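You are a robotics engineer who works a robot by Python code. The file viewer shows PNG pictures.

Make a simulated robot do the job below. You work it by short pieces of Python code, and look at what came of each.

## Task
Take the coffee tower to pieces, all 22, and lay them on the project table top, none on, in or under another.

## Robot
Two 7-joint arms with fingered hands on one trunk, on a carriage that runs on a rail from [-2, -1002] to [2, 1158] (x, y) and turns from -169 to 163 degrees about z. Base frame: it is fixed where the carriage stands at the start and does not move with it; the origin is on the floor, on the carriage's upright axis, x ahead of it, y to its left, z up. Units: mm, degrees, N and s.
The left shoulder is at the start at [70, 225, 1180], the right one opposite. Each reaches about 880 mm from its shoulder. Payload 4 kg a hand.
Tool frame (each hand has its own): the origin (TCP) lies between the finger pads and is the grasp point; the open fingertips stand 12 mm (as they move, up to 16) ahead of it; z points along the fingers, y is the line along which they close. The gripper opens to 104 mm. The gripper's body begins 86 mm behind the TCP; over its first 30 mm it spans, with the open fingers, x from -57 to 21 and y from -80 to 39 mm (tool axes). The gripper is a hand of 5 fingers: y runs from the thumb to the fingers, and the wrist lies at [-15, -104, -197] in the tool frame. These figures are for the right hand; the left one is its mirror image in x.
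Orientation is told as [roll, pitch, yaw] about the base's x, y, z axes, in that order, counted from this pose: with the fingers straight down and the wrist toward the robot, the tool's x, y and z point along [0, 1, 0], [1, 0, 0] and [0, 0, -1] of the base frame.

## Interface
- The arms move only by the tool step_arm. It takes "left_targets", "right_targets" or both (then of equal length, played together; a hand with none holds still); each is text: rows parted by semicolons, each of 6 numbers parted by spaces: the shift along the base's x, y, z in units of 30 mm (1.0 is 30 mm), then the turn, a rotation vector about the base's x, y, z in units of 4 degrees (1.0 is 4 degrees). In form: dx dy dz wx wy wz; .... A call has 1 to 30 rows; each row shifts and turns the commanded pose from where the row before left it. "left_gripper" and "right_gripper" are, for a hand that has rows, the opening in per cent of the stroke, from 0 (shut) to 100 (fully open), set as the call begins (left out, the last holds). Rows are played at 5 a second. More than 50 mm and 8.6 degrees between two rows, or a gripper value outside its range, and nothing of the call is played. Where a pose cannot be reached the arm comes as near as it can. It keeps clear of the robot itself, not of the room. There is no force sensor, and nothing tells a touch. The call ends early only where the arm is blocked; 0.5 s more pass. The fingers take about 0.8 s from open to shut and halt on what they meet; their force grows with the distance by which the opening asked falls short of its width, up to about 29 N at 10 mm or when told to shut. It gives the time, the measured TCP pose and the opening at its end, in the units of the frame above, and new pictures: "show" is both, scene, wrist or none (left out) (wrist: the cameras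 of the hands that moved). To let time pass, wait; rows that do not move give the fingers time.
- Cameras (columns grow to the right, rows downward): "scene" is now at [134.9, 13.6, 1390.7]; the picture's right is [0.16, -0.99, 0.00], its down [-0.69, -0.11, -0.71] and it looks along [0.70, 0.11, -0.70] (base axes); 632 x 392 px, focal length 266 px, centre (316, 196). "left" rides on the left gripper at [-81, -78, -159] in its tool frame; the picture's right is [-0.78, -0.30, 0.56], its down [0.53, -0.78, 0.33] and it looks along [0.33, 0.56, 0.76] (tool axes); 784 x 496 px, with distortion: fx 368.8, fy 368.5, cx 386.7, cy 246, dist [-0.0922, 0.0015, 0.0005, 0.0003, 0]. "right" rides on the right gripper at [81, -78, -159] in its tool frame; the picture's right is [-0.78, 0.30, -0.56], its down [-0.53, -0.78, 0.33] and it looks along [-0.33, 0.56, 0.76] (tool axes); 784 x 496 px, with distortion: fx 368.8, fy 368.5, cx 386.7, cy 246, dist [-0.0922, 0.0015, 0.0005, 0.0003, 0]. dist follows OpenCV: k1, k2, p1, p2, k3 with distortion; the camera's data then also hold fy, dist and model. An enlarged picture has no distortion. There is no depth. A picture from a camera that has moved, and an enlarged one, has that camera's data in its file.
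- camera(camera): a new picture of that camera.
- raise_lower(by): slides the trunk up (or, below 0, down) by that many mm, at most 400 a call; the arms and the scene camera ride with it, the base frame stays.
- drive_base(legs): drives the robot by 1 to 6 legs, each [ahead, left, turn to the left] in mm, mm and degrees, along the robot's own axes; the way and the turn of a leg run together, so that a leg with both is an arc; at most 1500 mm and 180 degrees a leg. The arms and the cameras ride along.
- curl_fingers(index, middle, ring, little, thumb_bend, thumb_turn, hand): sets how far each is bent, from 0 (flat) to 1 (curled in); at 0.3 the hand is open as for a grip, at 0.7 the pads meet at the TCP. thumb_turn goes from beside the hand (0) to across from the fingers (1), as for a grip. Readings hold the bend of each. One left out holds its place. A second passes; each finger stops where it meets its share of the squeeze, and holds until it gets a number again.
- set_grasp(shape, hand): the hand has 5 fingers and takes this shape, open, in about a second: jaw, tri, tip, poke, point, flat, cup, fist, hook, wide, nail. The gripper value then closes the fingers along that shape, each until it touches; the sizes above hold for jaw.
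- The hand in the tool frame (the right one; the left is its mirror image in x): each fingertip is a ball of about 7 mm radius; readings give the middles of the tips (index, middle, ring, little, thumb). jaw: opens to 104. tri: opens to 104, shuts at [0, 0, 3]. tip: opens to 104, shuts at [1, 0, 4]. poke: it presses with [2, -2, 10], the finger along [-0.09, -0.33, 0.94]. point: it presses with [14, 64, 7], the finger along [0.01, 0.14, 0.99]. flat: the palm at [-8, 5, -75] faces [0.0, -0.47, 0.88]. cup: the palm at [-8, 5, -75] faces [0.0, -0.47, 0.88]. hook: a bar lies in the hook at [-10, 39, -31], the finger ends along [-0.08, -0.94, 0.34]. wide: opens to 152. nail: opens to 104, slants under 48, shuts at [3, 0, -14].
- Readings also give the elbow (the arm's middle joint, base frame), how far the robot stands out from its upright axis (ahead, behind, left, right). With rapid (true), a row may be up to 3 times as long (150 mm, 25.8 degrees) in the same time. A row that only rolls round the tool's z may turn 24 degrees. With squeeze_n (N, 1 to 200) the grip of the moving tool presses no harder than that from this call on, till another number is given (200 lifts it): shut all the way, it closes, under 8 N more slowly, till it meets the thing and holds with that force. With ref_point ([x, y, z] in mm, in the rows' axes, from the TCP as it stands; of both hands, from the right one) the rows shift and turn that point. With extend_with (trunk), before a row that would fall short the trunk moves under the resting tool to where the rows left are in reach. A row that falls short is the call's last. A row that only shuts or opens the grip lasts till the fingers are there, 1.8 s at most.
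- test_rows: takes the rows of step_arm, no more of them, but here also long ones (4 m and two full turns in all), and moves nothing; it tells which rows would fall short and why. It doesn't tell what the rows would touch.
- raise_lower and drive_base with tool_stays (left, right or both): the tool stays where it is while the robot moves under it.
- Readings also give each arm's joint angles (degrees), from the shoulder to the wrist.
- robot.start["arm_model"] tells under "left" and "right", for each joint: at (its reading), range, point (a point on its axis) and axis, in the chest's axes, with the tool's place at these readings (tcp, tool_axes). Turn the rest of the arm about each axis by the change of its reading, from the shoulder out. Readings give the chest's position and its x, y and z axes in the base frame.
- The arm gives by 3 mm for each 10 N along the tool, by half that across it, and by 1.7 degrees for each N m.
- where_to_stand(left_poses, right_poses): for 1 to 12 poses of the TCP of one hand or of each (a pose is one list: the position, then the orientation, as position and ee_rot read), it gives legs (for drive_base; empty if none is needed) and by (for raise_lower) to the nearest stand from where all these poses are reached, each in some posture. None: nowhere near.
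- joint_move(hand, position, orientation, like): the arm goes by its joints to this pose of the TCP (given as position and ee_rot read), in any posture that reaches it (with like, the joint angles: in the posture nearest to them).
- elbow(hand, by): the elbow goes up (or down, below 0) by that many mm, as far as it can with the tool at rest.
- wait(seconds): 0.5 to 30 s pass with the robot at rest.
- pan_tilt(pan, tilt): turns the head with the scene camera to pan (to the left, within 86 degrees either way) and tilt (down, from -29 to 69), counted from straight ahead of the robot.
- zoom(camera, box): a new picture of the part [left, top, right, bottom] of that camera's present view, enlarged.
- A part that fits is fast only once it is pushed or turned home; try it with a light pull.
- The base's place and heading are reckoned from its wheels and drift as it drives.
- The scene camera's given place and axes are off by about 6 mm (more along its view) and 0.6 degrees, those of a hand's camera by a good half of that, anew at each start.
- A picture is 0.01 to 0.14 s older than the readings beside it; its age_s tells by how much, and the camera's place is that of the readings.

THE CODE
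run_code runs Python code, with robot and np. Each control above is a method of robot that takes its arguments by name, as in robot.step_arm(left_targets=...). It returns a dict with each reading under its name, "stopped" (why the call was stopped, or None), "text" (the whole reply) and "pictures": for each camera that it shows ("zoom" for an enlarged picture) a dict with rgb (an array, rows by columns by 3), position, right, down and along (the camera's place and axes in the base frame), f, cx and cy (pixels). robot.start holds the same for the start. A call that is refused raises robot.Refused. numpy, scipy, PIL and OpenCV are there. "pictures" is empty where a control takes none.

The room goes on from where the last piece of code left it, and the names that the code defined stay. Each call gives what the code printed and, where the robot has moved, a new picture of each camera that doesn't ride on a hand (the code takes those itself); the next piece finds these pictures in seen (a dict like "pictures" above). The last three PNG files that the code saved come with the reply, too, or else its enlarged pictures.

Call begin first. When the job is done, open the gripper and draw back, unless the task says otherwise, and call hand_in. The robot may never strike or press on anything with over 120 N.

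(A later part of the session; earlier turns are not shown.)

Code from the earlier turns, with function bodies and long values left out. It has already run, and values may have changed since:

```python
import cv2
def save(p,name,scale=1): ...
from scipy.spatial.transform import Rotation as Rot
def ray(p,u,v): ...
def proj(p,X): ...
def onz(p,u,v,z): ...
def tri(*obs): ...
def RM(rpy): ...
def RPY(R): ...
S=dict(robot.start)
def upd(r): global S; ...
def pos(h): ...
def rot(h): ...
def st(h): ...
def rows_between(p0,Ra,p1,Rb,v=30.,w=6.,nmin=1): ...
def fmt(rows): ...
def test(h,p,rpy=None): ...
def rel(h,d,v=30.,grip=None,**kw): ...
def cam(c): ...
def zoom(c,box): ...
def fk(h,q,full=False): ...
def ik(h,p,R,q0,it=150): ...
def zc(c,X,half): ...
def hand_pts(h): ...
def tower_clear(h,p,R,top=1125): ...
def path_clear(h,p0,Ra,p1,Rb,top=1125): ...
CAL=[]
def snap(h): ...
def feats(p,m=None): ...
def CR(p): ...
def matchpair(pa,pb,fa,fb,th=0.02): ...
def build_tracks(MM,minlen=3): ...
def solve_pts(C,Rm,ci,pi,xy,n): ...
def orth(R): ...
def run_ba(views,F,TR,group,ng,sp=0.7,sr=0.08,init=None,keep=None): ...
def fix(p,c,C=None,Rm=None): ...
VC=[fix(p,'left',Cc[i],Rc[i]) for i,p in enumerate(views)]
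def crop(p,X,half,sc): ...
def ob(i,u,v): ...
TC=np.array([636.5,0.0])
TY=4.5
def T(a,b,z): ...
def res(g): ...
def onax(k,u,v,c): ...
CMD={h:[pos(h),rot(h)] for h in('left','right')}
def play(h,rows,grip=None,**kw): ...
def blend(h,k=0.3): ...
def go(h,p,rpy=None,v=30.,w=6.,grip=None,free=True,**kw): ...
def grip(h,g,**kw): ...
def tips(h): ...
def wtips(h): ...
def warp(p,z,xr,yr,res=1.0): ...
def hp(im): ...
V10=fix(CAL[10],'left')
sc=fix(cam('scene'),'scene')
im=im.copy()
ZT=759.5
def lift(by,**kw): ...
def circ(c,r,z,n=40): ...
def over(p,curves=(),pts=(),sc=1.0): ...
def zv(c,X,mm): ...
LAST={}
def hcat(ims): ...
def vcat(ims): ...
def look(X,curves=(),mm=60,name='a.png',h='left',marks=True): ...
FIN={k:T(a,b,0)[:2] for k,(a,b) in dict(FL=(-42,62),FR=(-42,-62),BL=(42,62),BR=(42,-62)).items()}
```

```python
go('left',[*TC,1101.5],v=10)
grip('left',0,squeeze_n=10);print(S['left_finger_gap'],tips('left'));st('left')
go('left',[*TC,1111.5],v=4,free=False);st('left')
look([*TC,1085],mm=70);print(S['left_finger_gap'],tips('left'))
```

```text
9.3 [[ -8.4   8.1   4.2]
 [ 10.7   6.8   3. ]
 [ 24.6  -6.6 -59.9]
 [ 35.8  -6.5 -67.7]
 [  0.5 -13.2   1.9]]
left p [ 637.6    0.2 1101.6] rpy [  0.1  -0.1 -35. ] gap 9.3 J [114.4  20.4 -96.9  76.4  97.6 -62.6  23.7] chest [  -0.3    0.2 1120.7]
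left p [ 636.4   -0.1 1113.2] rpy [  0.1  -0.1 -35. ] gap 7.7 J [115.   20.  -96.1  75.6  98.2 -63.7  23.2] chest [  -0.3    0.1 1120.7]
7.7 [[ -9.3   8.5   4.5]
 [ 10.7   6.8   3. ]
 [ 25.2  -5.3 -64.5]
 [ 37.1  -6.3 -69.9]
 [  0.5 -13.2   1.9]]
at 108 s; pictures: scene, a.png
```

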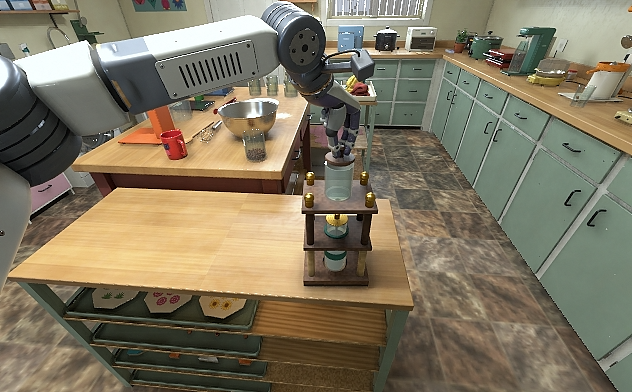

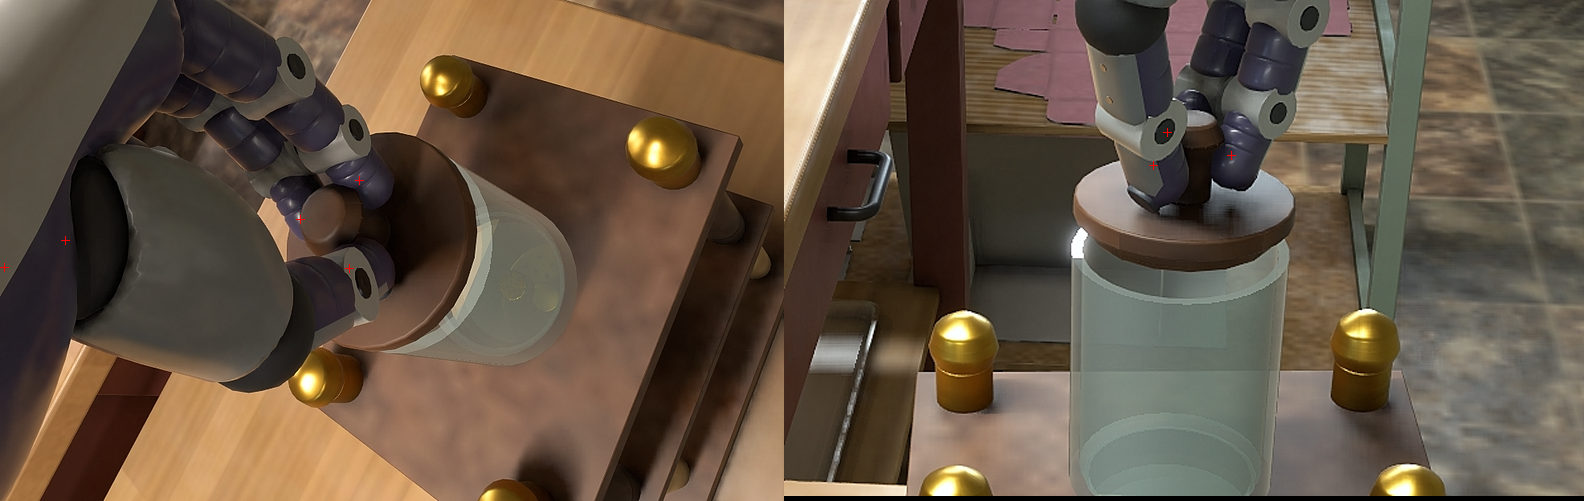

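```python
go('left',[*TC,1140],v=10,free=False)
go('left',[690,170,1130],[0,0,-15],v=25,free=False)
print(test('left',[770,140,790]))
go('left',[750,160,900],v=30,free=False)
go('left',[770,140,795],v=20,free=False);st('left')
upd(robot.pan_tilt(pan=12,tilt=40))
look([770,140,775],[circ([770,140],30,795-13.5)],mm=60)
```

```text
every row is in reach
left fingertips at the last pose, as now bent (base frame): [[774.0, 131.0, 787.0], [780.0, 147.0, 787.0], [773.0, 166.0, 856.0], [774.0, 179.0, 862.0], [757.0, 145.0, 789.0]]
left p [768.3 137.9 795.2] rpy [  0.1   0.  -15.2] gap 6.5 J [  84.4   18.7 -106.7   49.    83.9  -37.3   23.4] chest [   1.3    0.7 1122.5]
at 116 s; pictures: scene, a.png
```

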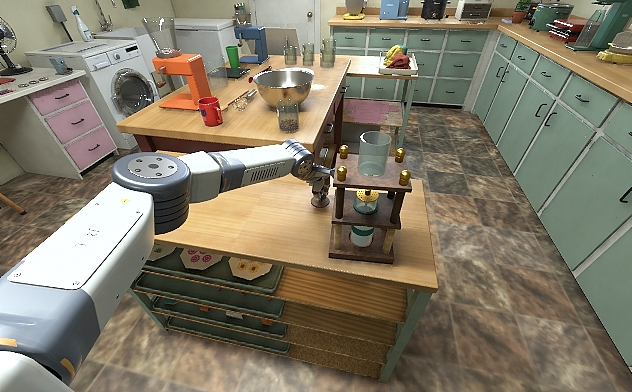

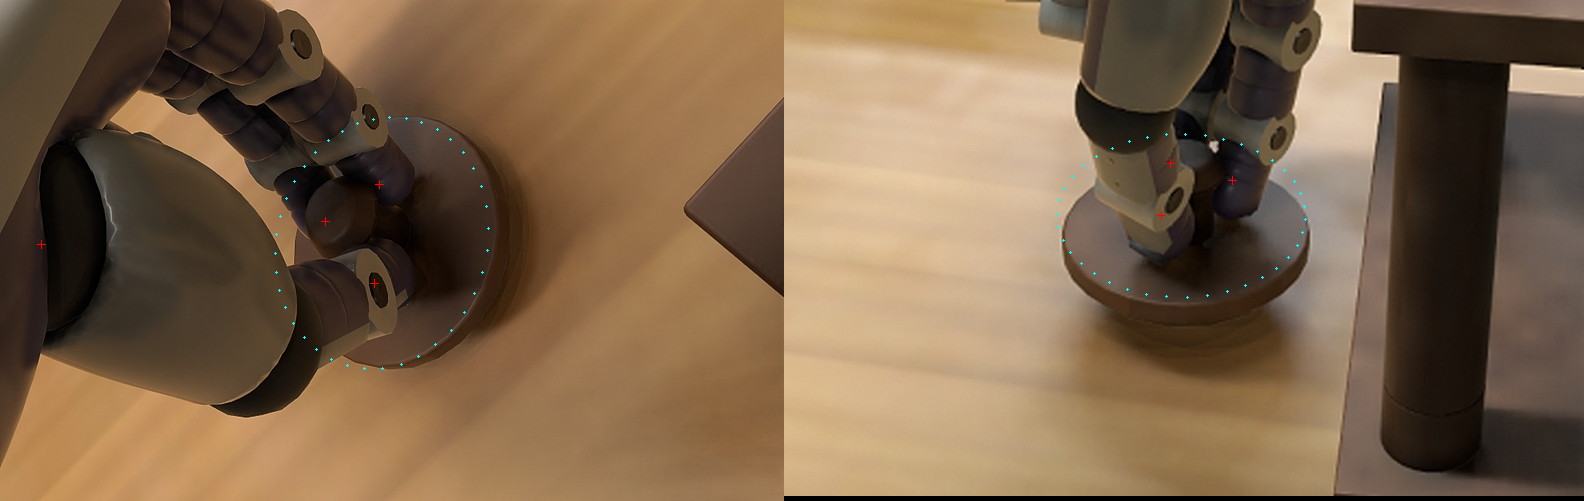

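```python
def rect(a,b,z,n=12):
    t=np.linspace(-1,1,n);return np.array([T(a*s,b*k,z) for s in t for k in(-1,1)]+[T(a*k,b*s,z) for s in t for k in(-1,1)])
MODEL=[rect(57.5,77.5,1006.5),rect(57.5,77.5,898.5),rect(62,82.3,786)]
a=zv('scene',[640,40,900],170);b=zv('scene',[670,85,960],60)
save(hcat([over(a,MODEL,sc=1.5),over(b,MODEL,sc=1.5)]),'a.png')
p=fix(cam('left'),'left');print(p['position']);save(over(p,MODEL),'b.png')
```

```text
[671.9  79.2 953.7]
Traceback (most recent call last):
  File "code22", line 7, in <module>
    p=fix(cam('left'),'left');print(p['position']);save(over(p,MODEL),'b.png')
                                                        ~~~~^^^^^^^^^
  File "code18", line 14, in over
    for w in uv: cv2.circle(im,(int(round(w[0])),int(round(w[1]))),1,(0,255,255),-1)
                 ~~~~~~~~~~^^^^^^^^^^^^^^^^^^^^^^^^^^^^^^^^^^^^^^^^^^^^^^^^^^^^^^^^^
cv2.error: OpenCV(4.12.0) :-1: error: (-5:Bad argument) in function 'circle'
> Overload resolution failed:
>  - Can't parse 'center'. Sequence item with index 0 has a wrong type
>  - Can't parse 'center'. Sequence item with index 0 has a wrong type
at 116 s; pictures: a.png
```

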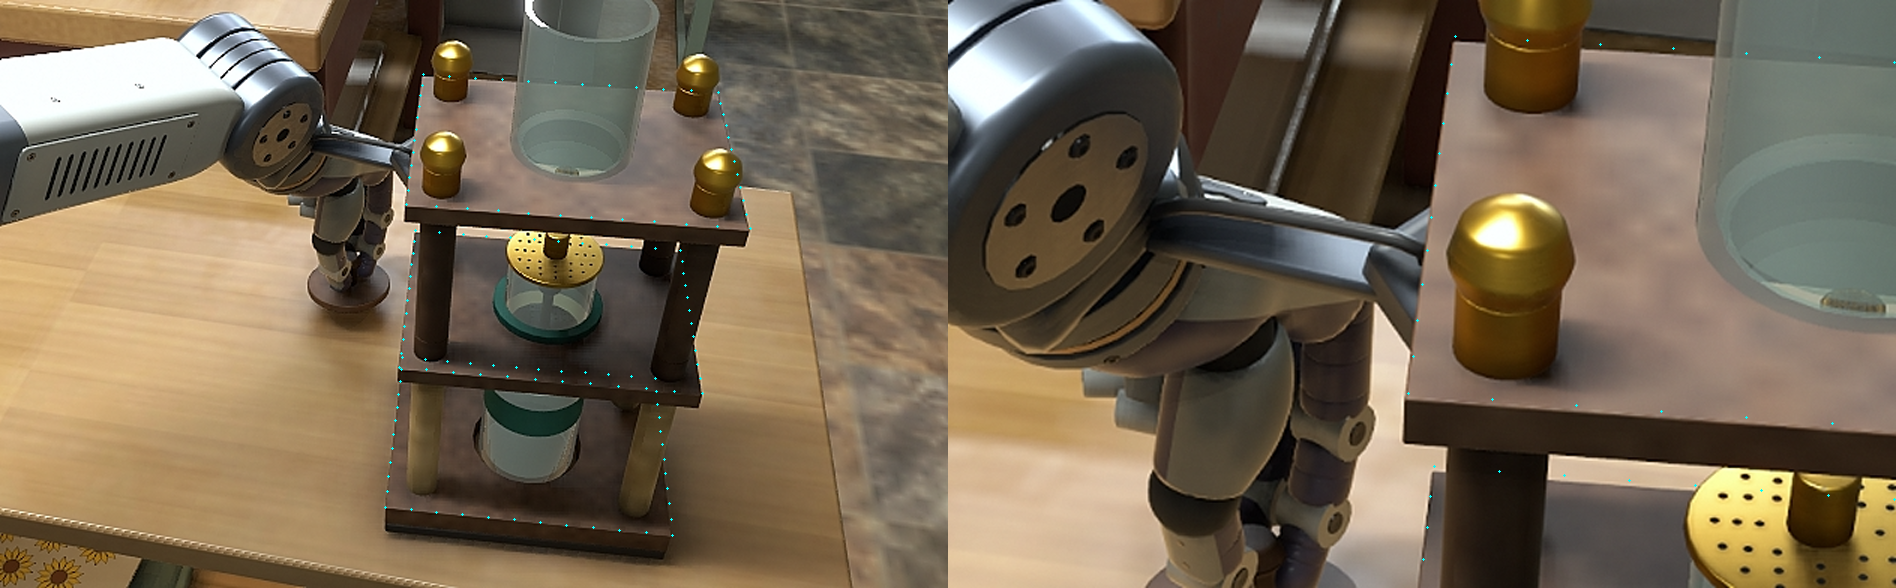

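```python
def over(p,curves=(),pts=(),sc=1.0):
    im=cv2.resize(p['rgb'],None,fx=sc,fy=sc,interpolation=cv2.INTER_CUBIC)
    def ok(C):
        C=np.array(C,float).reshape(-1,3);d=C-p['position'];z=d@p['along']
        return C[(z>10)&(z>0.45*np.linalg.norm(d,axis=1))]
    for C in curves:
        for w in (proj(p,ok(C))+.5)*sc-.5: cv2.circle(im,(int(round(w[0])),int(round(w[1]))),1,(0,255,255),-1)
    if len(pts):
        for w in (proj(p,ok(pts))+.5)*sc-.5: cv2.drawMarker(im,(int(round(w[0])),int(round(w[1]))),(255,0,0),cv2.MARKER_CROSS,9,1)
    return im
go('left',[770,205,795],v=12,free=False)
go('left',[770,205,784.5],v=4,free=False);st('left')
i1=look([770,205,770],[circ([770,205],30,770.5)],mm=50,name=None)
grip('left',40)
go('left',[770,205,830],v=10);st('left')
i2=look([770,205,770],[circ([770,205],30,770.5)],mm=50,name=None)
save(vcat([i1,i2]),'a.png')
```

```text
left p [771.4 204.5 786.9] rpy [  0.1  -0.1 -15.2] gap 6.4 J [  83.2   24.2 -105.9   47.6   90.1  -35.5   12.7] chest [   1.1    0.8 1122. ]
left p [769.5 206.3 831.8] rpy [  0.1  -0.1 -15.2] gap 42.5 J [  87.5   26.7 -104.7   52.2   89.   -39.8   14.7] chest [   1.1    0.8 1122. ]
at 122 s; pictures: scene, a.png
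```

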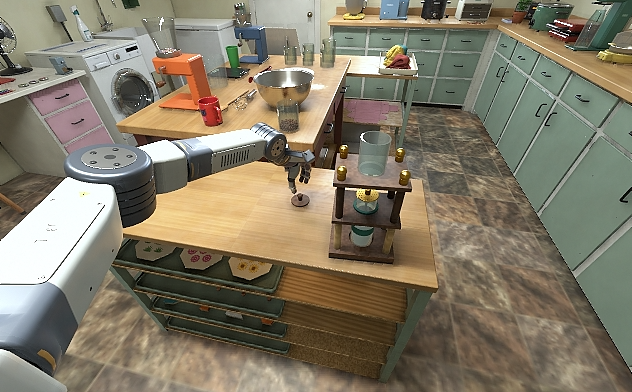

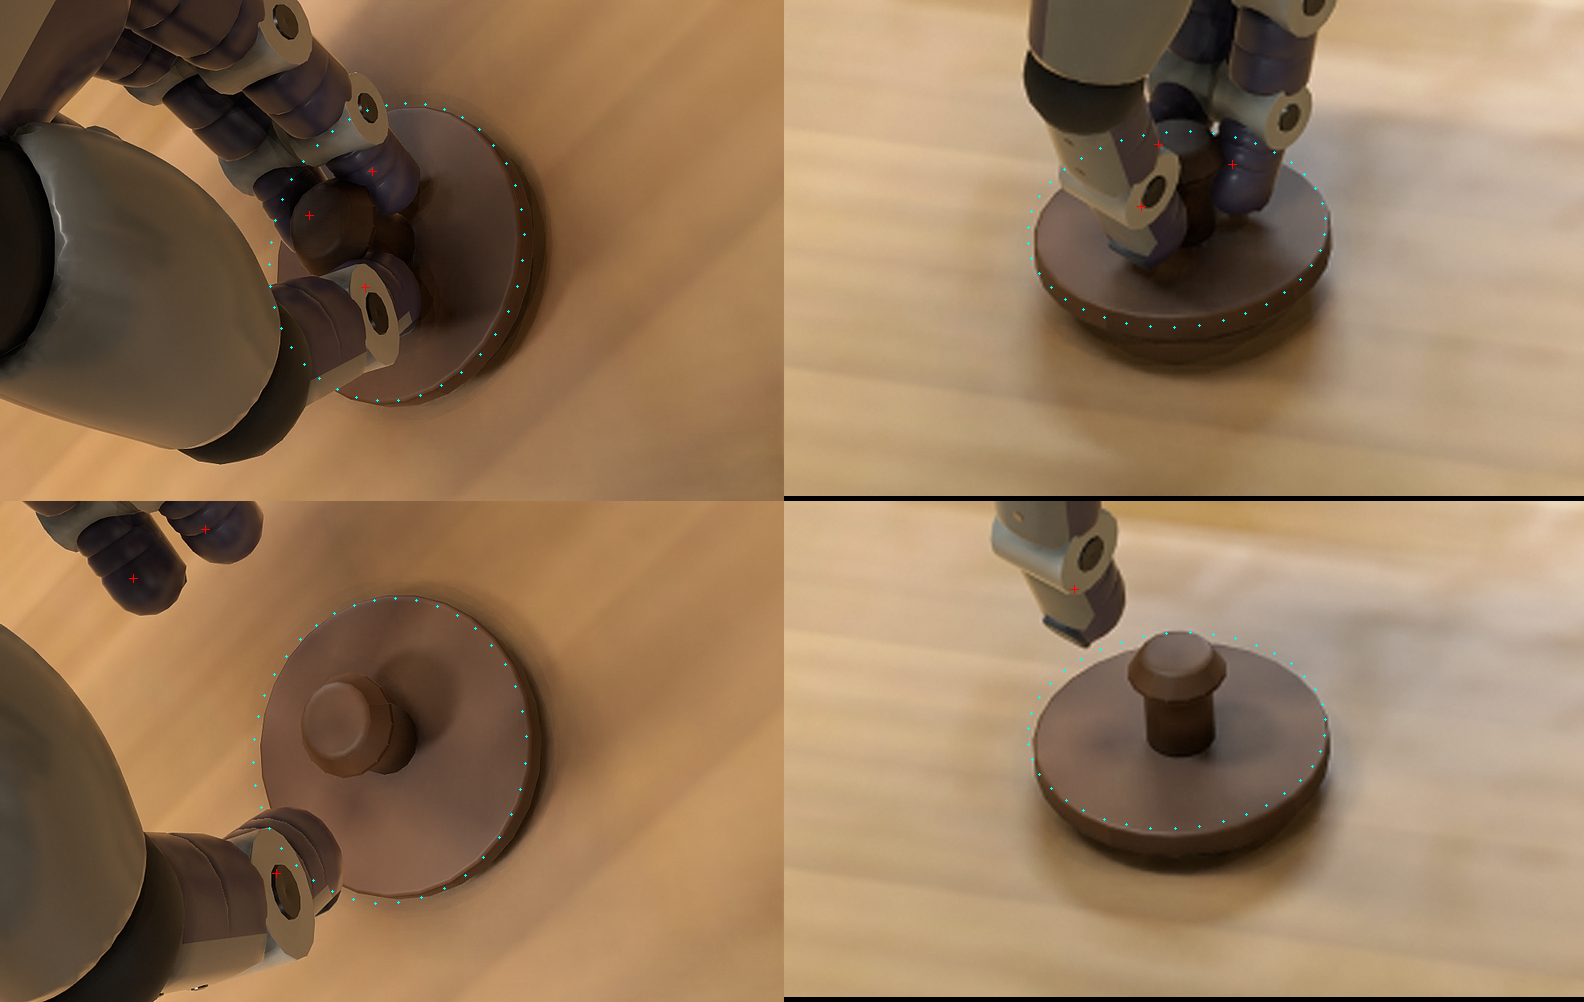

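```python
OBS={'tower':('box',TC,(62,83),TY,1038),'tank':('cyl',TC,30,1082),'lid':('cyl',(770,205),30,793)}
def sdf(o,W):
    c=np.array(o[1]);d=W[:,:2]-c
    if o[0]=='cyl': dr=np.linalg.norm(d,axis=1)-o[2]
    else:
        a=np.radians(o[3]);l=np.abs(d@np.array([[np.cos(a),-np.sin(a)],[np.sin(a),np.cos(a)]]))-o[2]
        dr=np.linalg.norm(np.maximum(l,0),axis=1)+np.minimum(l.max(1),0)
    dz=W[:,2]-o[-1]
    return np.where((dr>0)&(dz>0),np.hypot(dr,dz),np.maximum(dr,dz))
def body(h):
    # spheres of palm, wrist and camera in the tool frame (left hand), fingers left out
    B=[(15,-104,-197,52),(15,-75,-160,42),(10,-50,-128,40),(0,-20,-105,24),(30,-20,-105,26),(0,20,-85,20),(35,20,-85,22),(0,-45,-70,20),(30,5,-55,22),(-81,-78,-159,30),(-45,-78,-159,18)]
    B=np.array(B,float)
    if h=='right':B[:,0]*=-1
    return B
def clear(h,p,R,skip=()):
    B=body(h);W=B[:,:3]@R.T+p
    out={k:np.min(sdf(o,W)-B[:,3]) for k,o in OBS.items() if k not in skip}
    out['table']=np.min(sdf(('box',(756,345),(216,537),0,ZT),W)-B[:,3])
    k=min(out,key=out.get);return out[k],k
def chk(h,way,skip=()):
    p0,Ra=CMD[h];q=np.array(S[h+'_joint angles']);ch=np.array(S['chest position']);CA=np.array(S['chest axes']).T
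    for P,e in way:
        Rb=Ra if e is None else (RM(e) if np.ndim(e)==1 else e);rv=Rot.from_matrix(Rb@Ra.T).as_rotvec();P=np.array(P,float)
        c=min(clear(h,p0+(P-p0)*t,Rot.from_rotvec(rv*t).as_matrix()@Ra,skip) for t in np.linspace(0,1,15))
        for t in (.33,.66,1): q,er,ea,m=ik(h,CA.T@(p0+(P-p0)*t-ch),CA.T@Rot.from_rotvec(rv*t).as_matrix()@Ra,q,50)
        print(P,RPY(Rb),'clear %.0f %s'%c,'ik %.1f margin %.0f'%(er,m),q);p0,Ra=P,Rb
way=[((700,230,950),(0,0,-35)),((660,200,1150),None),((*TC,1150),None)]
chk('left',way)
for P,e in way: go('left',P,e,grip=85)
st('left')
upd(robot.pan_tilt(pan=0,tilt=35))
look([*TC,1020],mm=50)
```

```text
[700. 230. 950.] [  0.   0. -35.] clear 31 tower ik 0.0 margin 49 [ 79.2  40.5 -66.1  71.9  81.1 -66.4  -7.3]
[ 660.  200. 1150.] [  0.   0. -35.] clear 111 tower ik 0.0 margin 34 [104.   37.8 -72.5  70.8  92.3 -81.1   0.3]
[ 636.5    0.  1150. ] [  0.   0. -35.] clear 101 tank ik 0.0 margin 38 [107.4  17.8 -77.4  71.4  87.2 -77.4  21.4]
left p [ 636.8   -1.6 1151.7] rpy [  0.   -0.1 -34.7] gap 87.9 J [117.5  18.  -94.3  70.5 101.  -67.7  20.3] chest [   0.4   -0.8 1119.8]
at 129 s; pictures: scene, a.png
```

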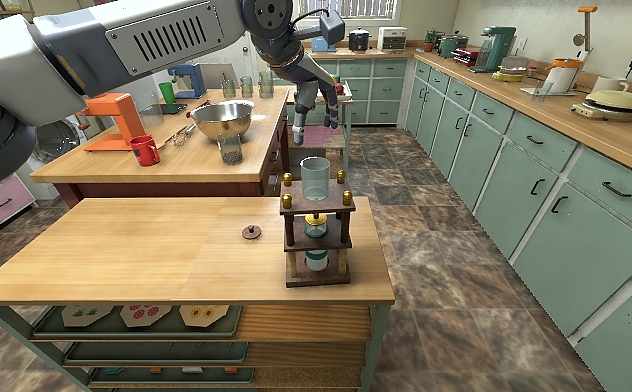

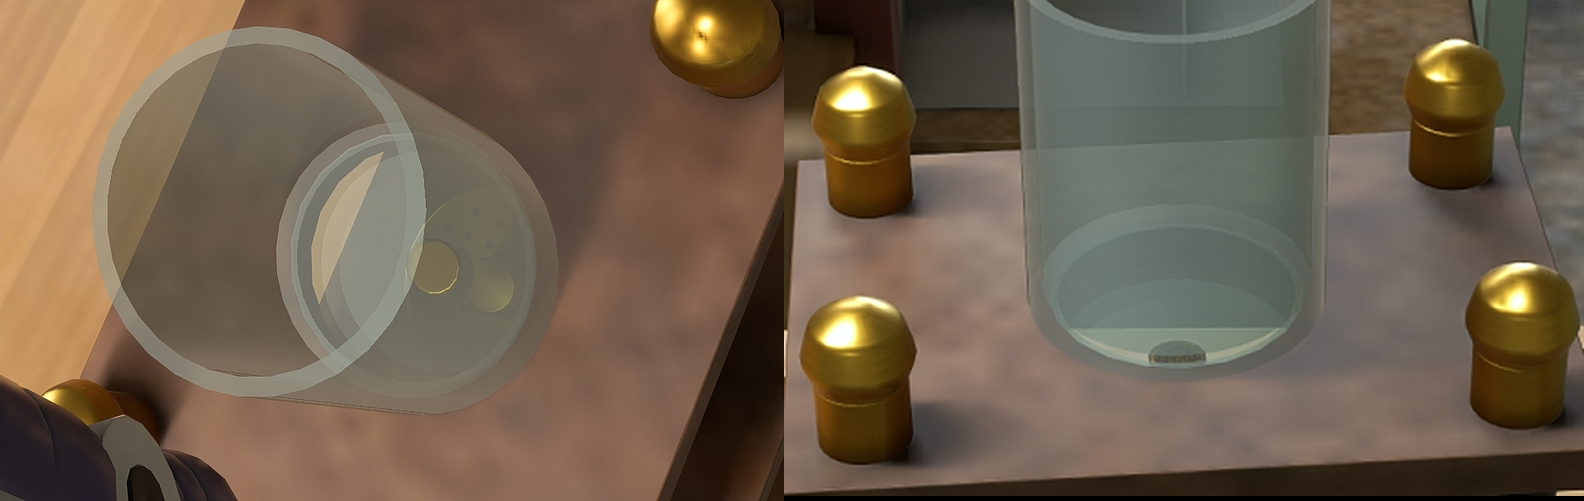

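```python
go('left',[*TC,1066],v=15)
grip('left',0,squeeze_n=10);print(S['left_finger_gap'],tips('left'));st('left')
go('left',[*TC,1076],v=3,free=False);st('left')
i1=look([*TC,1020],mm=70,name=None)
print(S['left_finger_gap'],tips('left'))
save(i1,'a.png')
```

```text
52.3 [[ -9.2  34.5   4. ]
 [  9.   33.5   4. ]
 [ 24.4  -7.  -61.2]
 [ 34.6  -6.8 -65.5]
 [  0.3 -33.9   2.8]]
left p [ 636.     0.8 1064.2] rpy [  0.   -0.1 -35. ] gap 52.3 J [112.2  21.5 -99.4  80.   94.9 -58.8  26.4] chest [   0.4   -0.8 1119.6]
left p [ 637.3   -0.5 1074.4] rpy [  0.   -0.1 -35. ] gap 52.0 J [112.8  21.  -98.7  79.   95.6 -59.9  25.8] chest [   0.5   -0.8 1119.6]
52.0 [[ -9.2  34.5   4. ]
 [  9.   33.5   4. ]
 [ 24.6  -4.7 -64.7]
 [ 37.8  -6.  -70.1]
 [  1.  -34.2   2.8]]
at 133 s; pictures: scene, a.png
```

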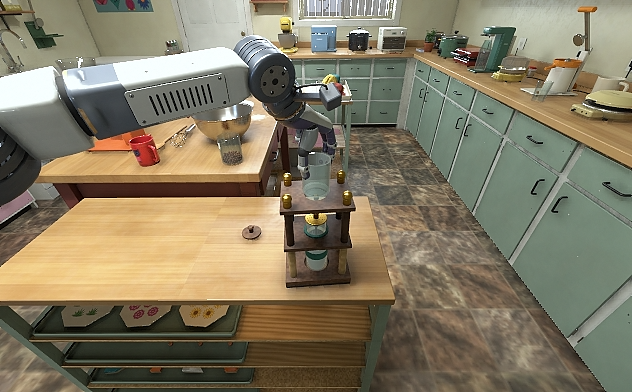

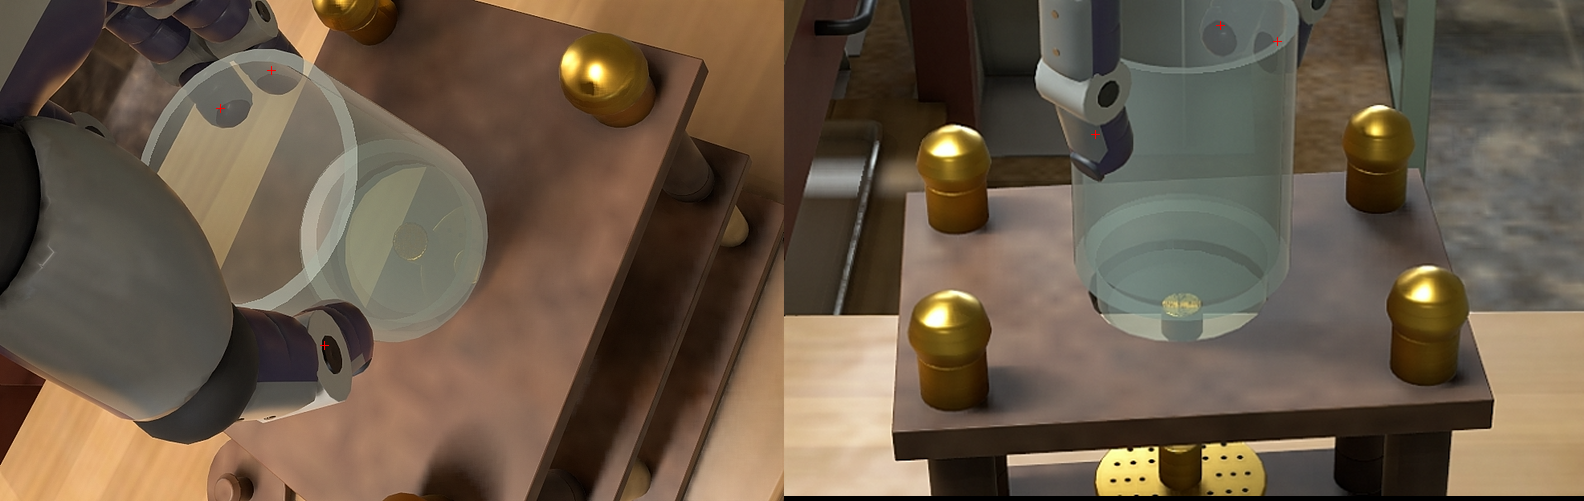

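```python
go('left',[*TC,1140],v=8,free=False);st('left')
i1=look([*TC,1075],mm=45,name=None,marks=False)
i2=look([*TC,1010],mm=60,name=None,marks=False)
save(vcat([i1,i2]),'a.png')
```

```text
left p [ 637.1   -3.3 1138.7] rpy [  0.   -0.2 -35. ] gap 52.0 J [117.   18.4 -95.3  72.  100.6 -66.1  21.3] chest [   0.5   -0.9 1119.7]
at 135 s; pictures: scene, a.png
```

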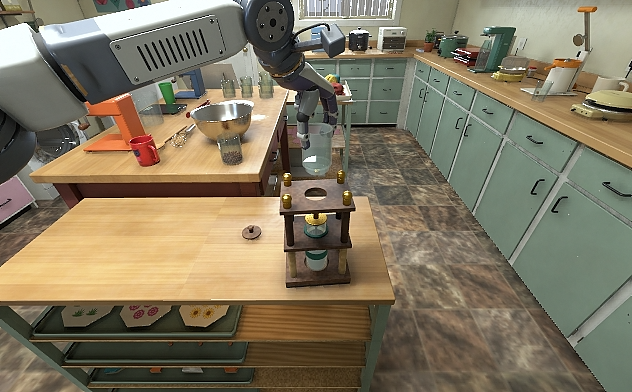

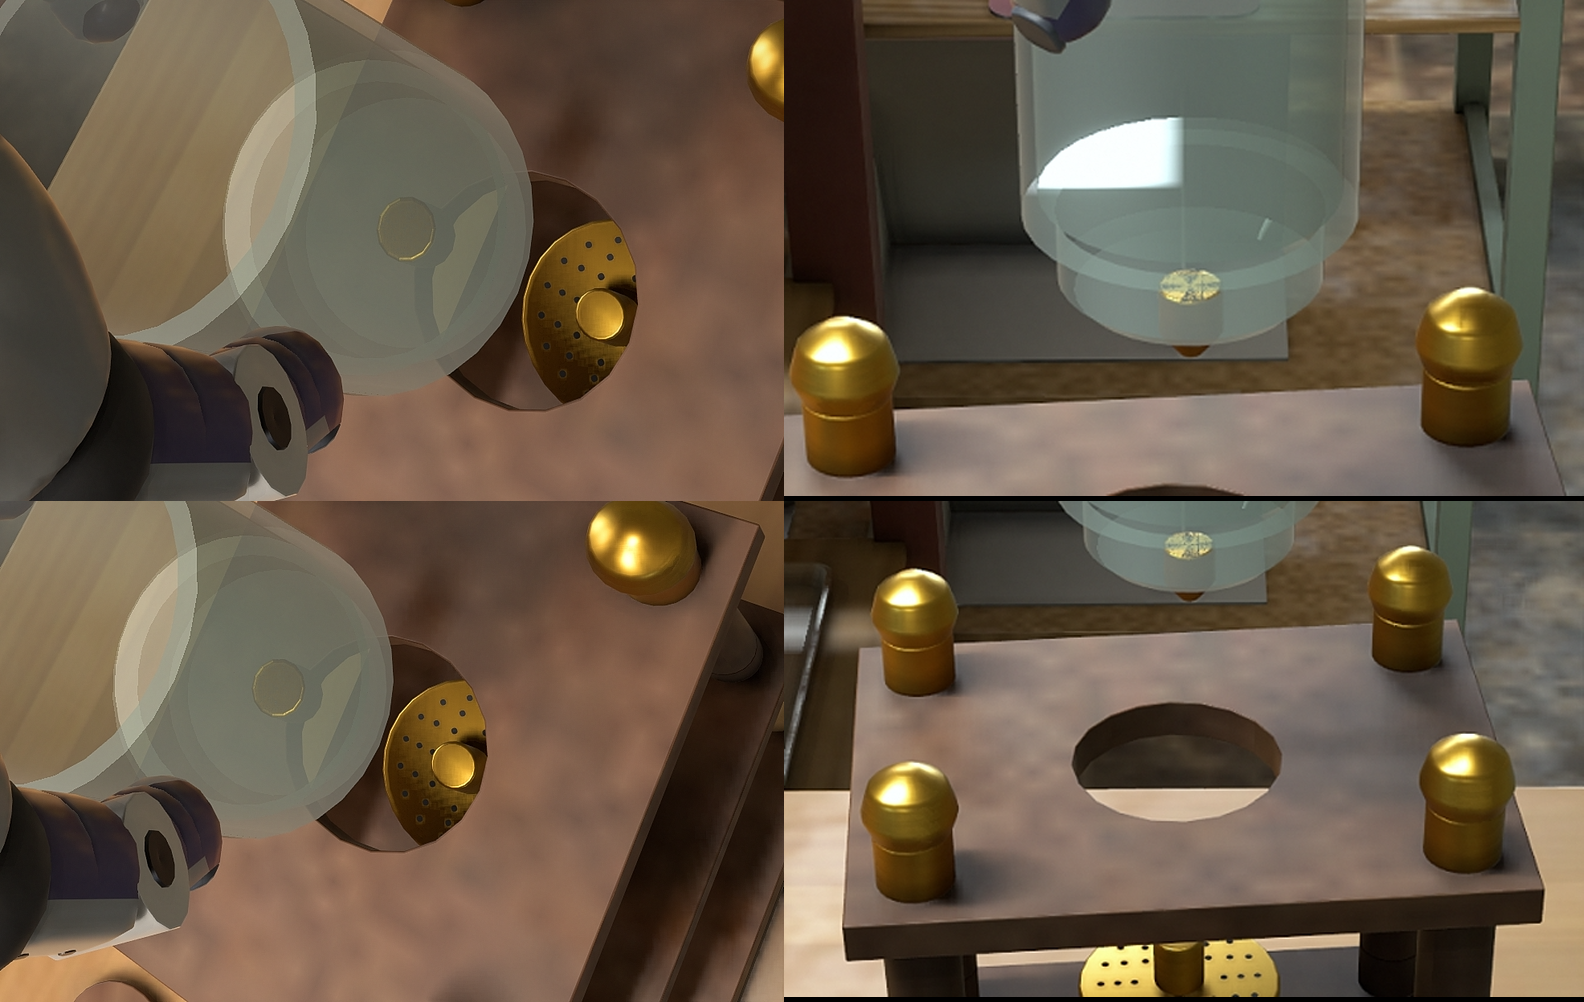

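```python
def Rzy(z,y):
    z=np.array(z,float);z/=np.linalg.norm(z);y=np.array(y,float);y-=z*(y@z);y/=np.linalg.norm(y);return np.c_[np.cross(y,z),y,z]
RL=Rzy([0,-1,0],[1,0,0]);RR=Rzy([0,1,0],[1,0,0]);print(RPY(RL),RPY(RR))
chk('left',[((*TC,1160),None),((600,230,1160),None),((600,150,1000),RPY(RL)),((600,20,880),None)],skip=('tower','tank'))
chk('right',[((560,-300,1100),(0,0,20)),((600,-130,950),RPY(RR)),((600,-25,880),None),((620,-100,1000),None),((720,-100,950),(0,0,15)),((770,-80,822),None)],skip=('tower','tank'))
```

```text
[-90.   0.   0.] [90.  0.  0.]
[ 636.5    0.  1160. ] [  0.   -0.1 -34.9] clear 414 table ik 0.0 margin 37 [108.6  17.4 -77.2  69.9  88.1 -78.1  20.5]
[ 600.  230. 1160.] [  0.   -0.1 -34.9] clear 414 lid ik 0.0 margin 33 [107.8  48.5 -74.8  84.2  97.1 -82.2   4.5]
[ 600.  150. 1000.] [-90.   0.   0.] clear 178 table ik 0.0 margin 46 [ 24.3  35.1 -11.9  98.2 103.  -43.1  35.5]
[600.  20. 880.] [-90.   0.   0.] clear 62 table ik 0.0 margin 37 [ 17.9  13.9 -16.4  89.9  91.2 -38.7  21.5]
[ 560. -300. 1100.] [ 0.  0. 20.] clear 396 table ik 0.0 margin 11 [ 105.    64.   -78.2  100.8  -90.1   78.3 -161.3]
[ 600. -130.  950.] [90.  0.  0.] clear 135 table ik 0.0 margin 21 [  19.9   26.3   -8.5   95.3  -81.5   46.2 -150.8]
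[600. -25. 880.] [90.  0.  0.] clear 64 table ik 0.0 margin 13 [  18.6   16.4  -18.9   89.9  -85.8   36.3 -158.9]
[ 620. -100. 1000.] [90.  0.  0.] clear 64 table ik 0.0 margin 32 [  28.8   29.4  -17.3   96.3  -85.1   40.3 -140.1]
[ 720. -100.  950.] [ 0.  0. 15.] clear 184 table ik 0.0 margin 29 [  97.    25.6  -97.2   71.4 -103.9   56.9 -143. ]
[770. -80. 822.] [ 0.  0. 15.] clear 96 table ik 0.0 margin 21 [  84.7   13.1 -100.4   47.8 -103.1   43.9 -151.5]
at 135 s; pictures: none, as the robot has not moved
```

```python
def drive(dy,turn=0):
    r=upd(robot.drive_base(legs=[[0,dy,turn]]))
    for h in CMD: CMD[h]=[pos(h),rot(h)]
    print(S['robot x, y, heading']);return r
del OBS['tank']
go('left',[*TC,1165],v=15,free=False);go('left',[560,230,1165],v=25,free=False)
drive(700)
upd(robot.pan_tilt(pan=0,tilt=45))
st('left');st('right')
sc=fix(cam('scene'),'scene')
def trect(n=30):
    t=np.linspace(0,1,n);return np.array([[x,-192+1074*s,ZT] for s in t for x in(540,972)]+[[540+432*s,y,ZT] for s in t[::2] for y in(-192,882)])
save(over(sc,MODEL+[trect(),circ((770,205),30,770.5)],sc=2),'a.png')
```

```text
[-1.6, 729.3, 0.7]
left p [ 556.6  962.4 1161.9] rpy [ -0.4   0.2 -34.3] gap 52.2 J [122.4  53.8 -92.8  93.1 106.5 -75.5   7.8] chest [   0.7  729.3 1117.7]
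right p [ 386.1  252.5 1167.1] rpy [ -0.2 -20.1 -19.5] gap 103.4 J [ 109.6  103.2  -61.4  128.1 -102.9   88.1 -140.6] chest [   0.7  729.3 1117.7]
at 144 s; pictures: scene, a.png
```

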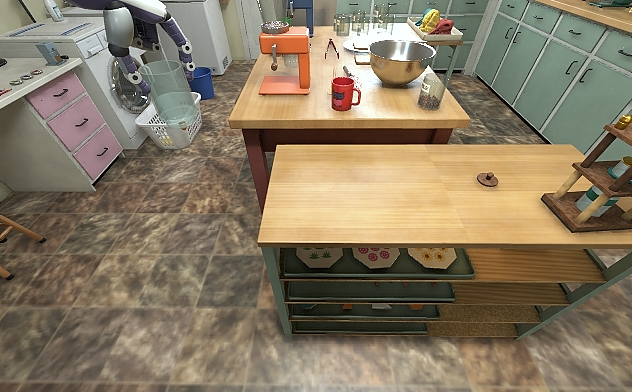

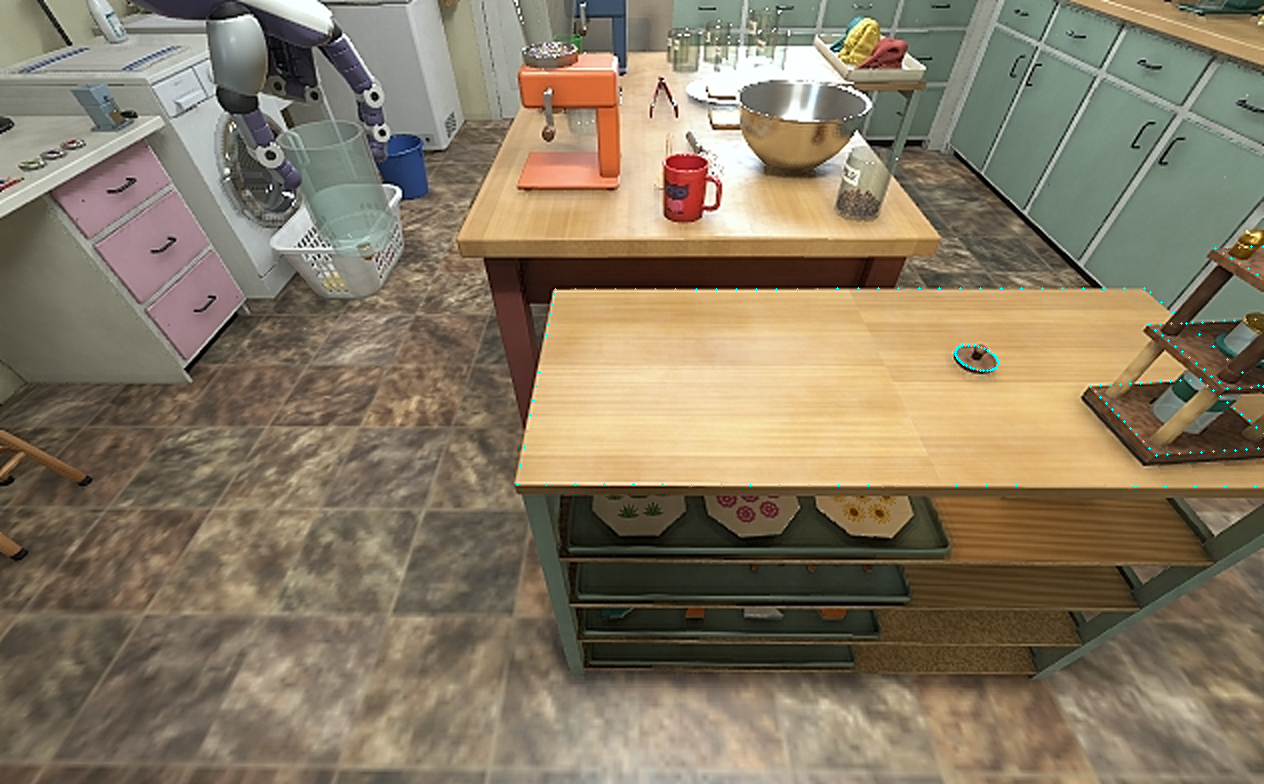

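```python
grip('left',0,squeeze_n=18);print(S['left_finger_gap'],tips('left'))
way=[((620,830,1020),(0,0,-10)),((620,790,930),RL),((620,760,880),None)]
chk('left',way)
for P,e in way: go('left',P,e,v=20,w=5,free=False)
st('left');print(S['left_finger_gap'],tips('left'))
upd(robot.set_grasp(shape='tri',hand='right'))
way=[((560,450,1100),(0,0,0)),((620,560,950),RR),((620,620,880),None)]
chk('right',way)
for P,e in way: go('right',P,e,grip=90)
st('right')
look([620,720,880],mm=90)
```

```text
49.8 [[ -8.6  32.9   4.1]
 [  9.3  32.9   4.1]
 [ 25.1  -4.3 -64.5]
 [ 37.8  -6.  -70.1]
 [ -0.5 -33.3   2.1]]
[ 620.  830. 1020.] [  0.   0. -10.] clear 294 table ik 0.0 margin 39 [ 99.   34.3 -85.3  96.1  69.2 -76.   53.5]
[620. 790. 930.] [-90.   0.   0.] clear 114 table ik 0.0 margin 49 [ 26.7  26.1 -24.9  90.8 100.8 -33.2  27.5]
[620. 760. 880.] [-90.   0.   0.] clear 64 table ik 0.0 margin 36 [ 21.4  13.1 -15.9  85.1  93.3 -40.5  19.2]
left p [619.4 759.8 881.5] rpy [-89.7  -0.2  -0.1] gap 48.5 J [ 32.3  31.1 -43.6  85.7 128.3 -20.4   4.9] chest [   2.3  729.5 1116.8]
48.5 [[ -8.6  32.9   4.1]
 [  9.3  32.9   4.1]
 [ 25.1  -4.3 -64.5]
 [ 37.8  -6.  -70.1]
 [ -0.5 -33.3   2.1]]
[ 560.  450. 1100.] [0. 0. 0.] clear 280 tower ik 0.0 margin 32 [ 113.7   61.   -87.8  106.4  -99.2   83.  -133.7]
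[620. 560. 950.] [90.  0.  0.] clear 125 table ik 0.0 margin 18 [  22.1   26.4   -2.9   89.2  -78.8   52.9 -154.5]
[620. 620. 880.] [90.  0.  0.] clear 56 table ik 0.0 margin 8 [  18.7   15.6   -3.2   84.7  -84.    51.9 -163.7]
right p [619.9 619.8 878.9] rpy [90.3  0.1 -0.2] gap 93.7 J [  22.4   30.9  -23.5   84.4  -60.4   35.6 -171.7] chest [   2.   729.5 1117.9]
at 161 s; pictures: scene, a.png
```

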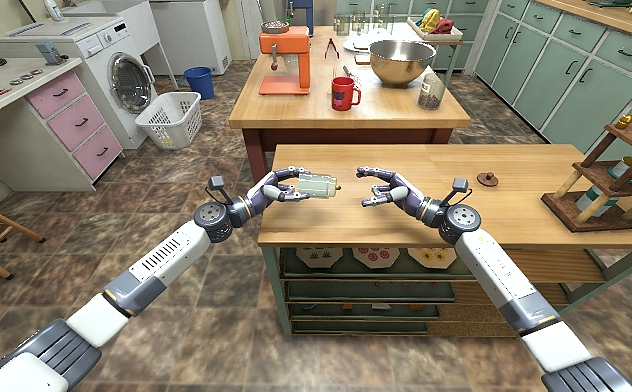

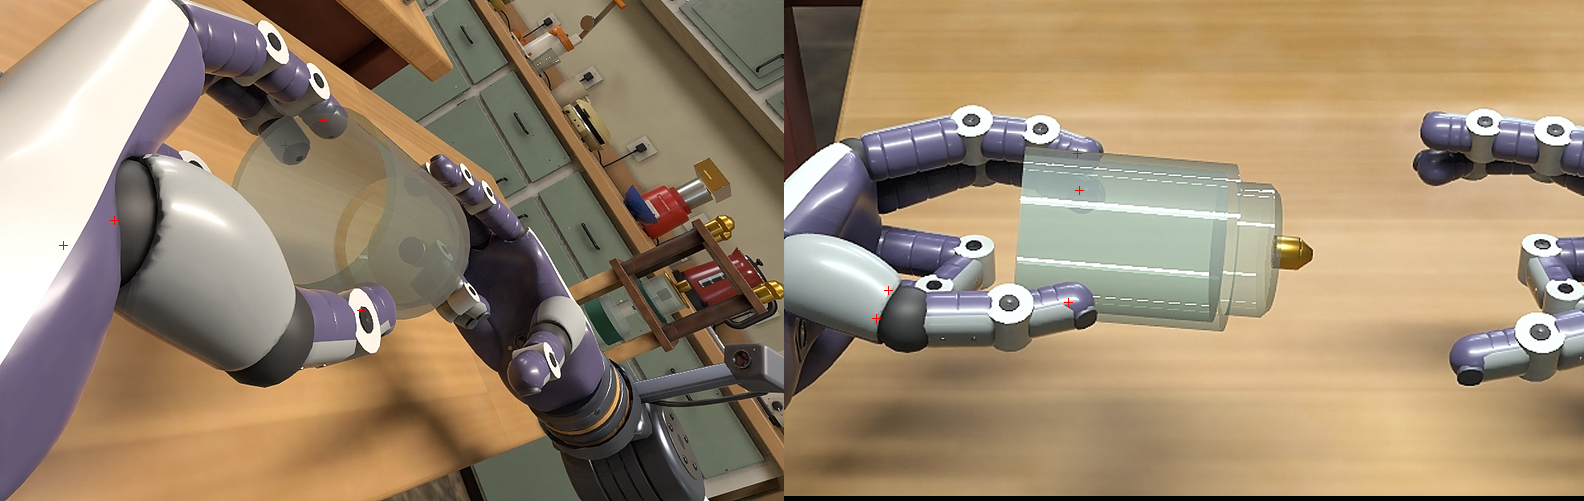

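```python
def ring(c,ax,r,n=40):
    ax=np.array(ax,float);ax/=np.linalg.norm(ax);u=np.cross(ax,[0.3,0.1,1]);u/=np.linalg.norm(u);v=np.cross(ax,u);a=np.linspace(0,2*np.pi,n)
    return np.array(c)+r*(np.outer(np.cos(a),u)+np.outer(np.sin(a),v))
c=np.array([620,756.5,880]);ax=np.array([0,-1,0.])
cur=[ring(c-20*ax,ax,30),ring(c+55*ax,ax,30),ring(c+85*ax,ax,2,8)]
a=zv('right',[620,710,880],60);b=zv('scene',[620,720,880],50);cL=zv('left',[620,710,880],60)
save(vcat([hcat([over(a,cur,wtips('right')),over(b,cur,sc=496/392)]),over(cL,cur,wtips('right'))]),'a.png')
print(test('right',[620,716,880]))
for ang in(-20,20):print(ang,test('right',[620,716,880],RPY(Rot.from_rotvec([0,ang,0],degrees=True).as_matrix()@RR))[:150])
```

```text
every row is in reach
right fingertips at the last pose, as now bent (base frame): [[674.0, 721.0, 889.0], [674.0, 720.0, 872.0], [613.0, 662.0, 856.0], [612.0, 655.0, 844.0], [566.0, 720.0, 881.0]]
-20 right hand would fall short: row 2, 3 (row 2: joint 7 at its end (1 is at the shoulder); short by 32.0 mm and 7.0 degrees; another posture of the arm 
20 every row is in reach
right fingertips at the last pose, as now bent (base frame): [[673.0, 721.0, 870.0], [667.0, 720.0, 854.0], [605.0, 662.0, 860.0
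at 161 s; pictures: scene, a.png
```

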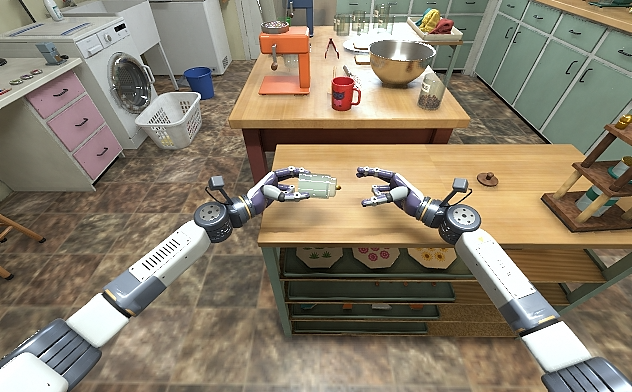

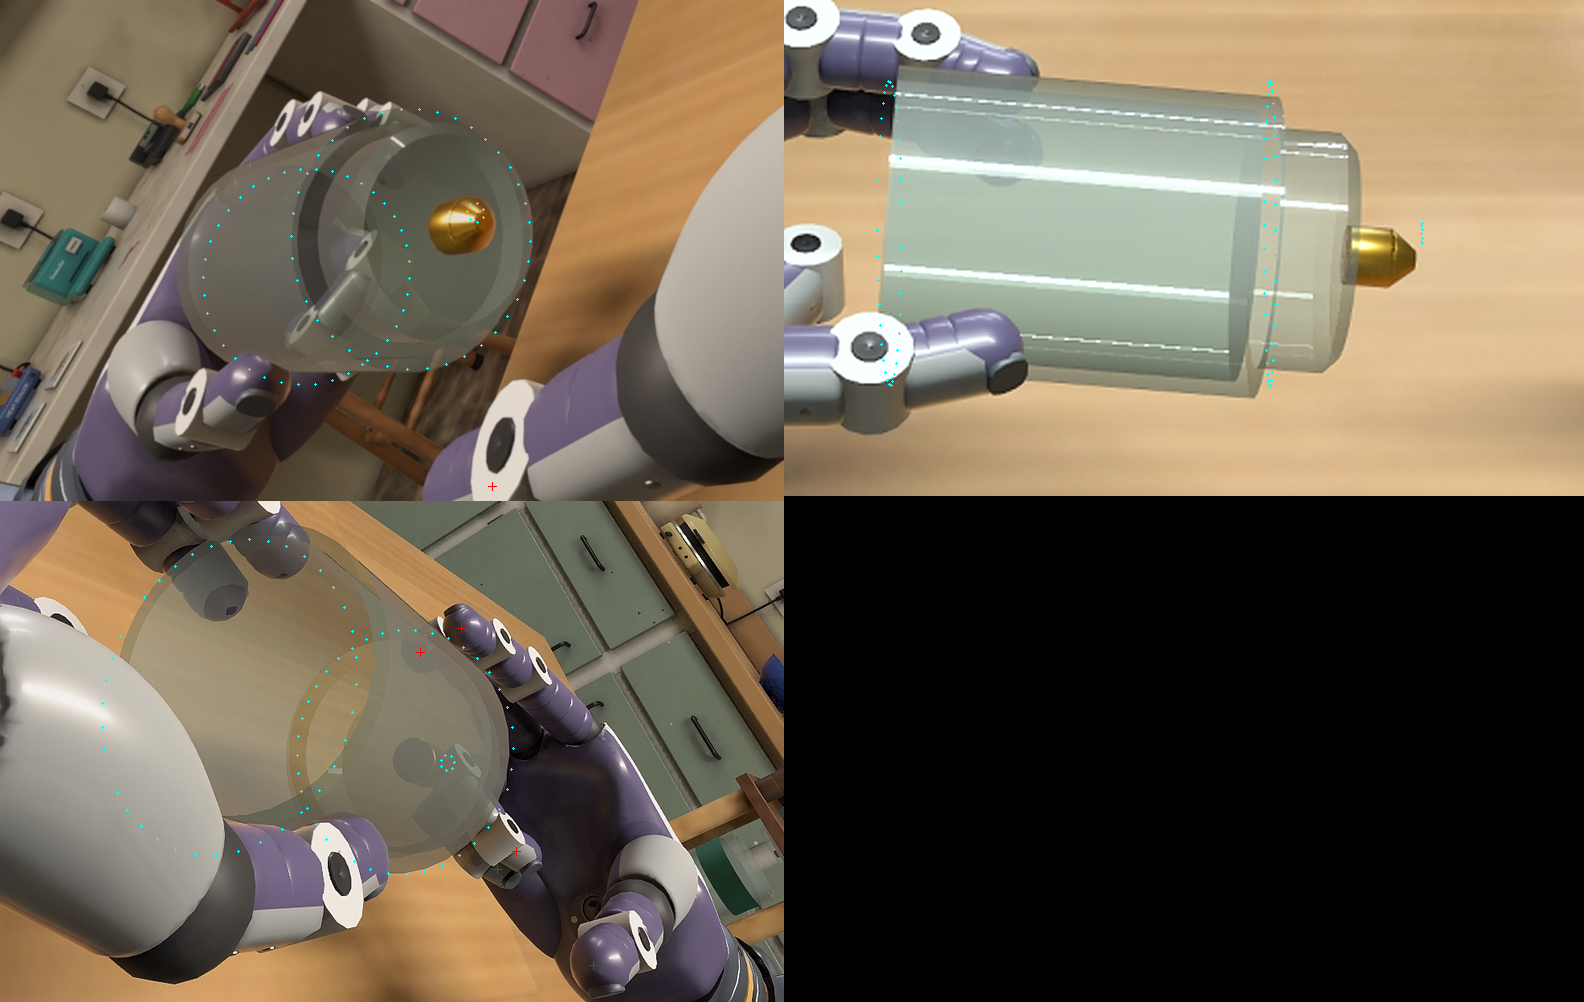

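```python
print(tri((a,486,224),(b,(1415-784)/1.265,259/1.265)))
Rb=Rot.from_rotvec([0,12,0],degrees=True).as_matrix()@RR
go('right',[615,650,880],Rb,v=15)
go('right',[617,716,880],v=10,free=False);st('right')
look([620,720,880],mm=60,h='right')
```

```text
(array([618.6, 672.6, 875.6]), array([1., 1.]))
right p [616.1 716.2 879.8] rpy [89.7 11.8  0.2] gap 93.7 J [  33.8   32.9  -46.1   89.9  -78.4   19.3 -137.1] chest [   1.9  729.4 1117.9]
at 164 s; pictures: scene, a.png
```

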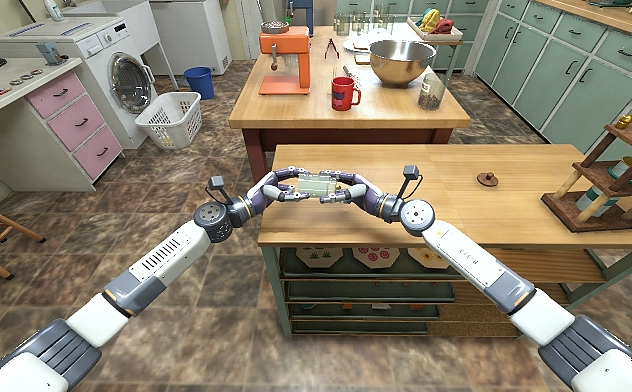

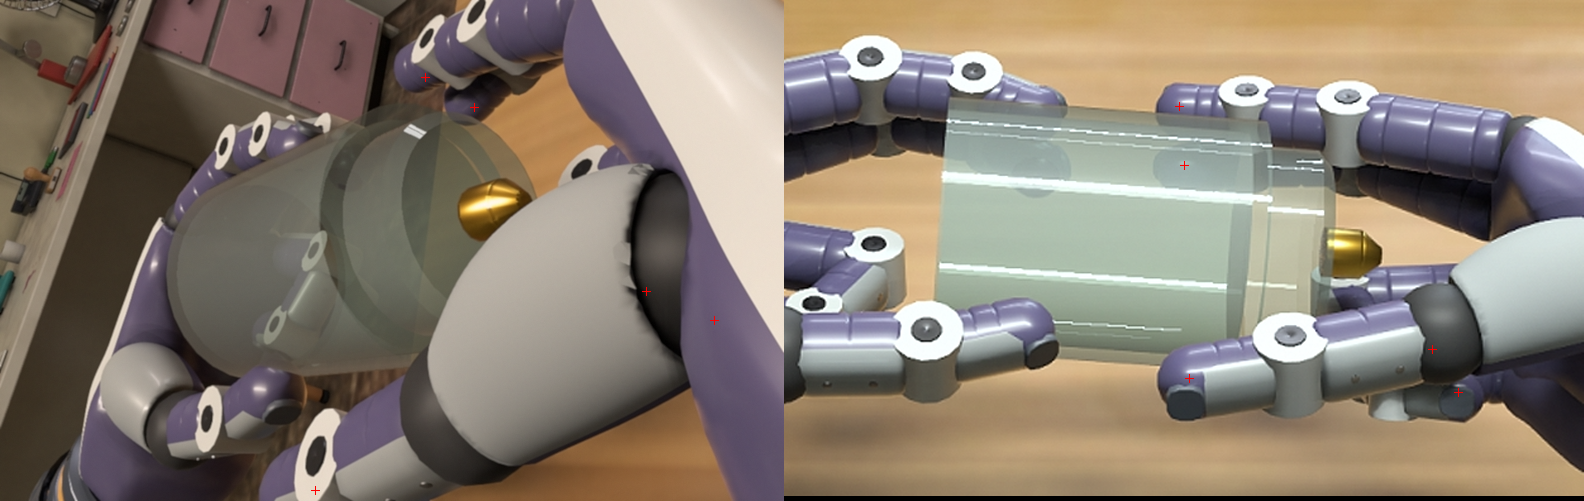

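```python
go('right',[619,716,878.5],v=3,free=False)
grip('right',0,squeeze_n=16);print(S['right_finger_gap'],tips('right'))
if 44<S['right_finger_gap']<60:
    grip('left',85)
    go('left',[620,830,885],v=12)
print(S['right_finger_gap'],tips('right'));st('right')
look([620,730,880],mm=60,h='right')
```

```text
56.7 [[  9.1  33.4   4.8]
 [ -8.7  34.4   3.5]
 [-24.8  -6.6 -55.7]
 [-36.5  -8.  -62.4]
 [  0.5 -37.5   2.9]]
51.1 [[  9.1  32.3   3.6]
 [ -8.5  32.5   4. ]
 [-25.5  -3.6 -65.9]
 [-37.5  -4.9 -71. ]
 [ -0.1 -35.1   3.1]]
right p [619.  715.6 878.5] rpy [89.7 11.8  0.2] gap 51.1 J [  33.8   32.3  -45.5   89.   -77.8   19.9 -138.3] chest [   1.8  729.5 1117.9]
at 170 s; pictures: scene, a.png
```

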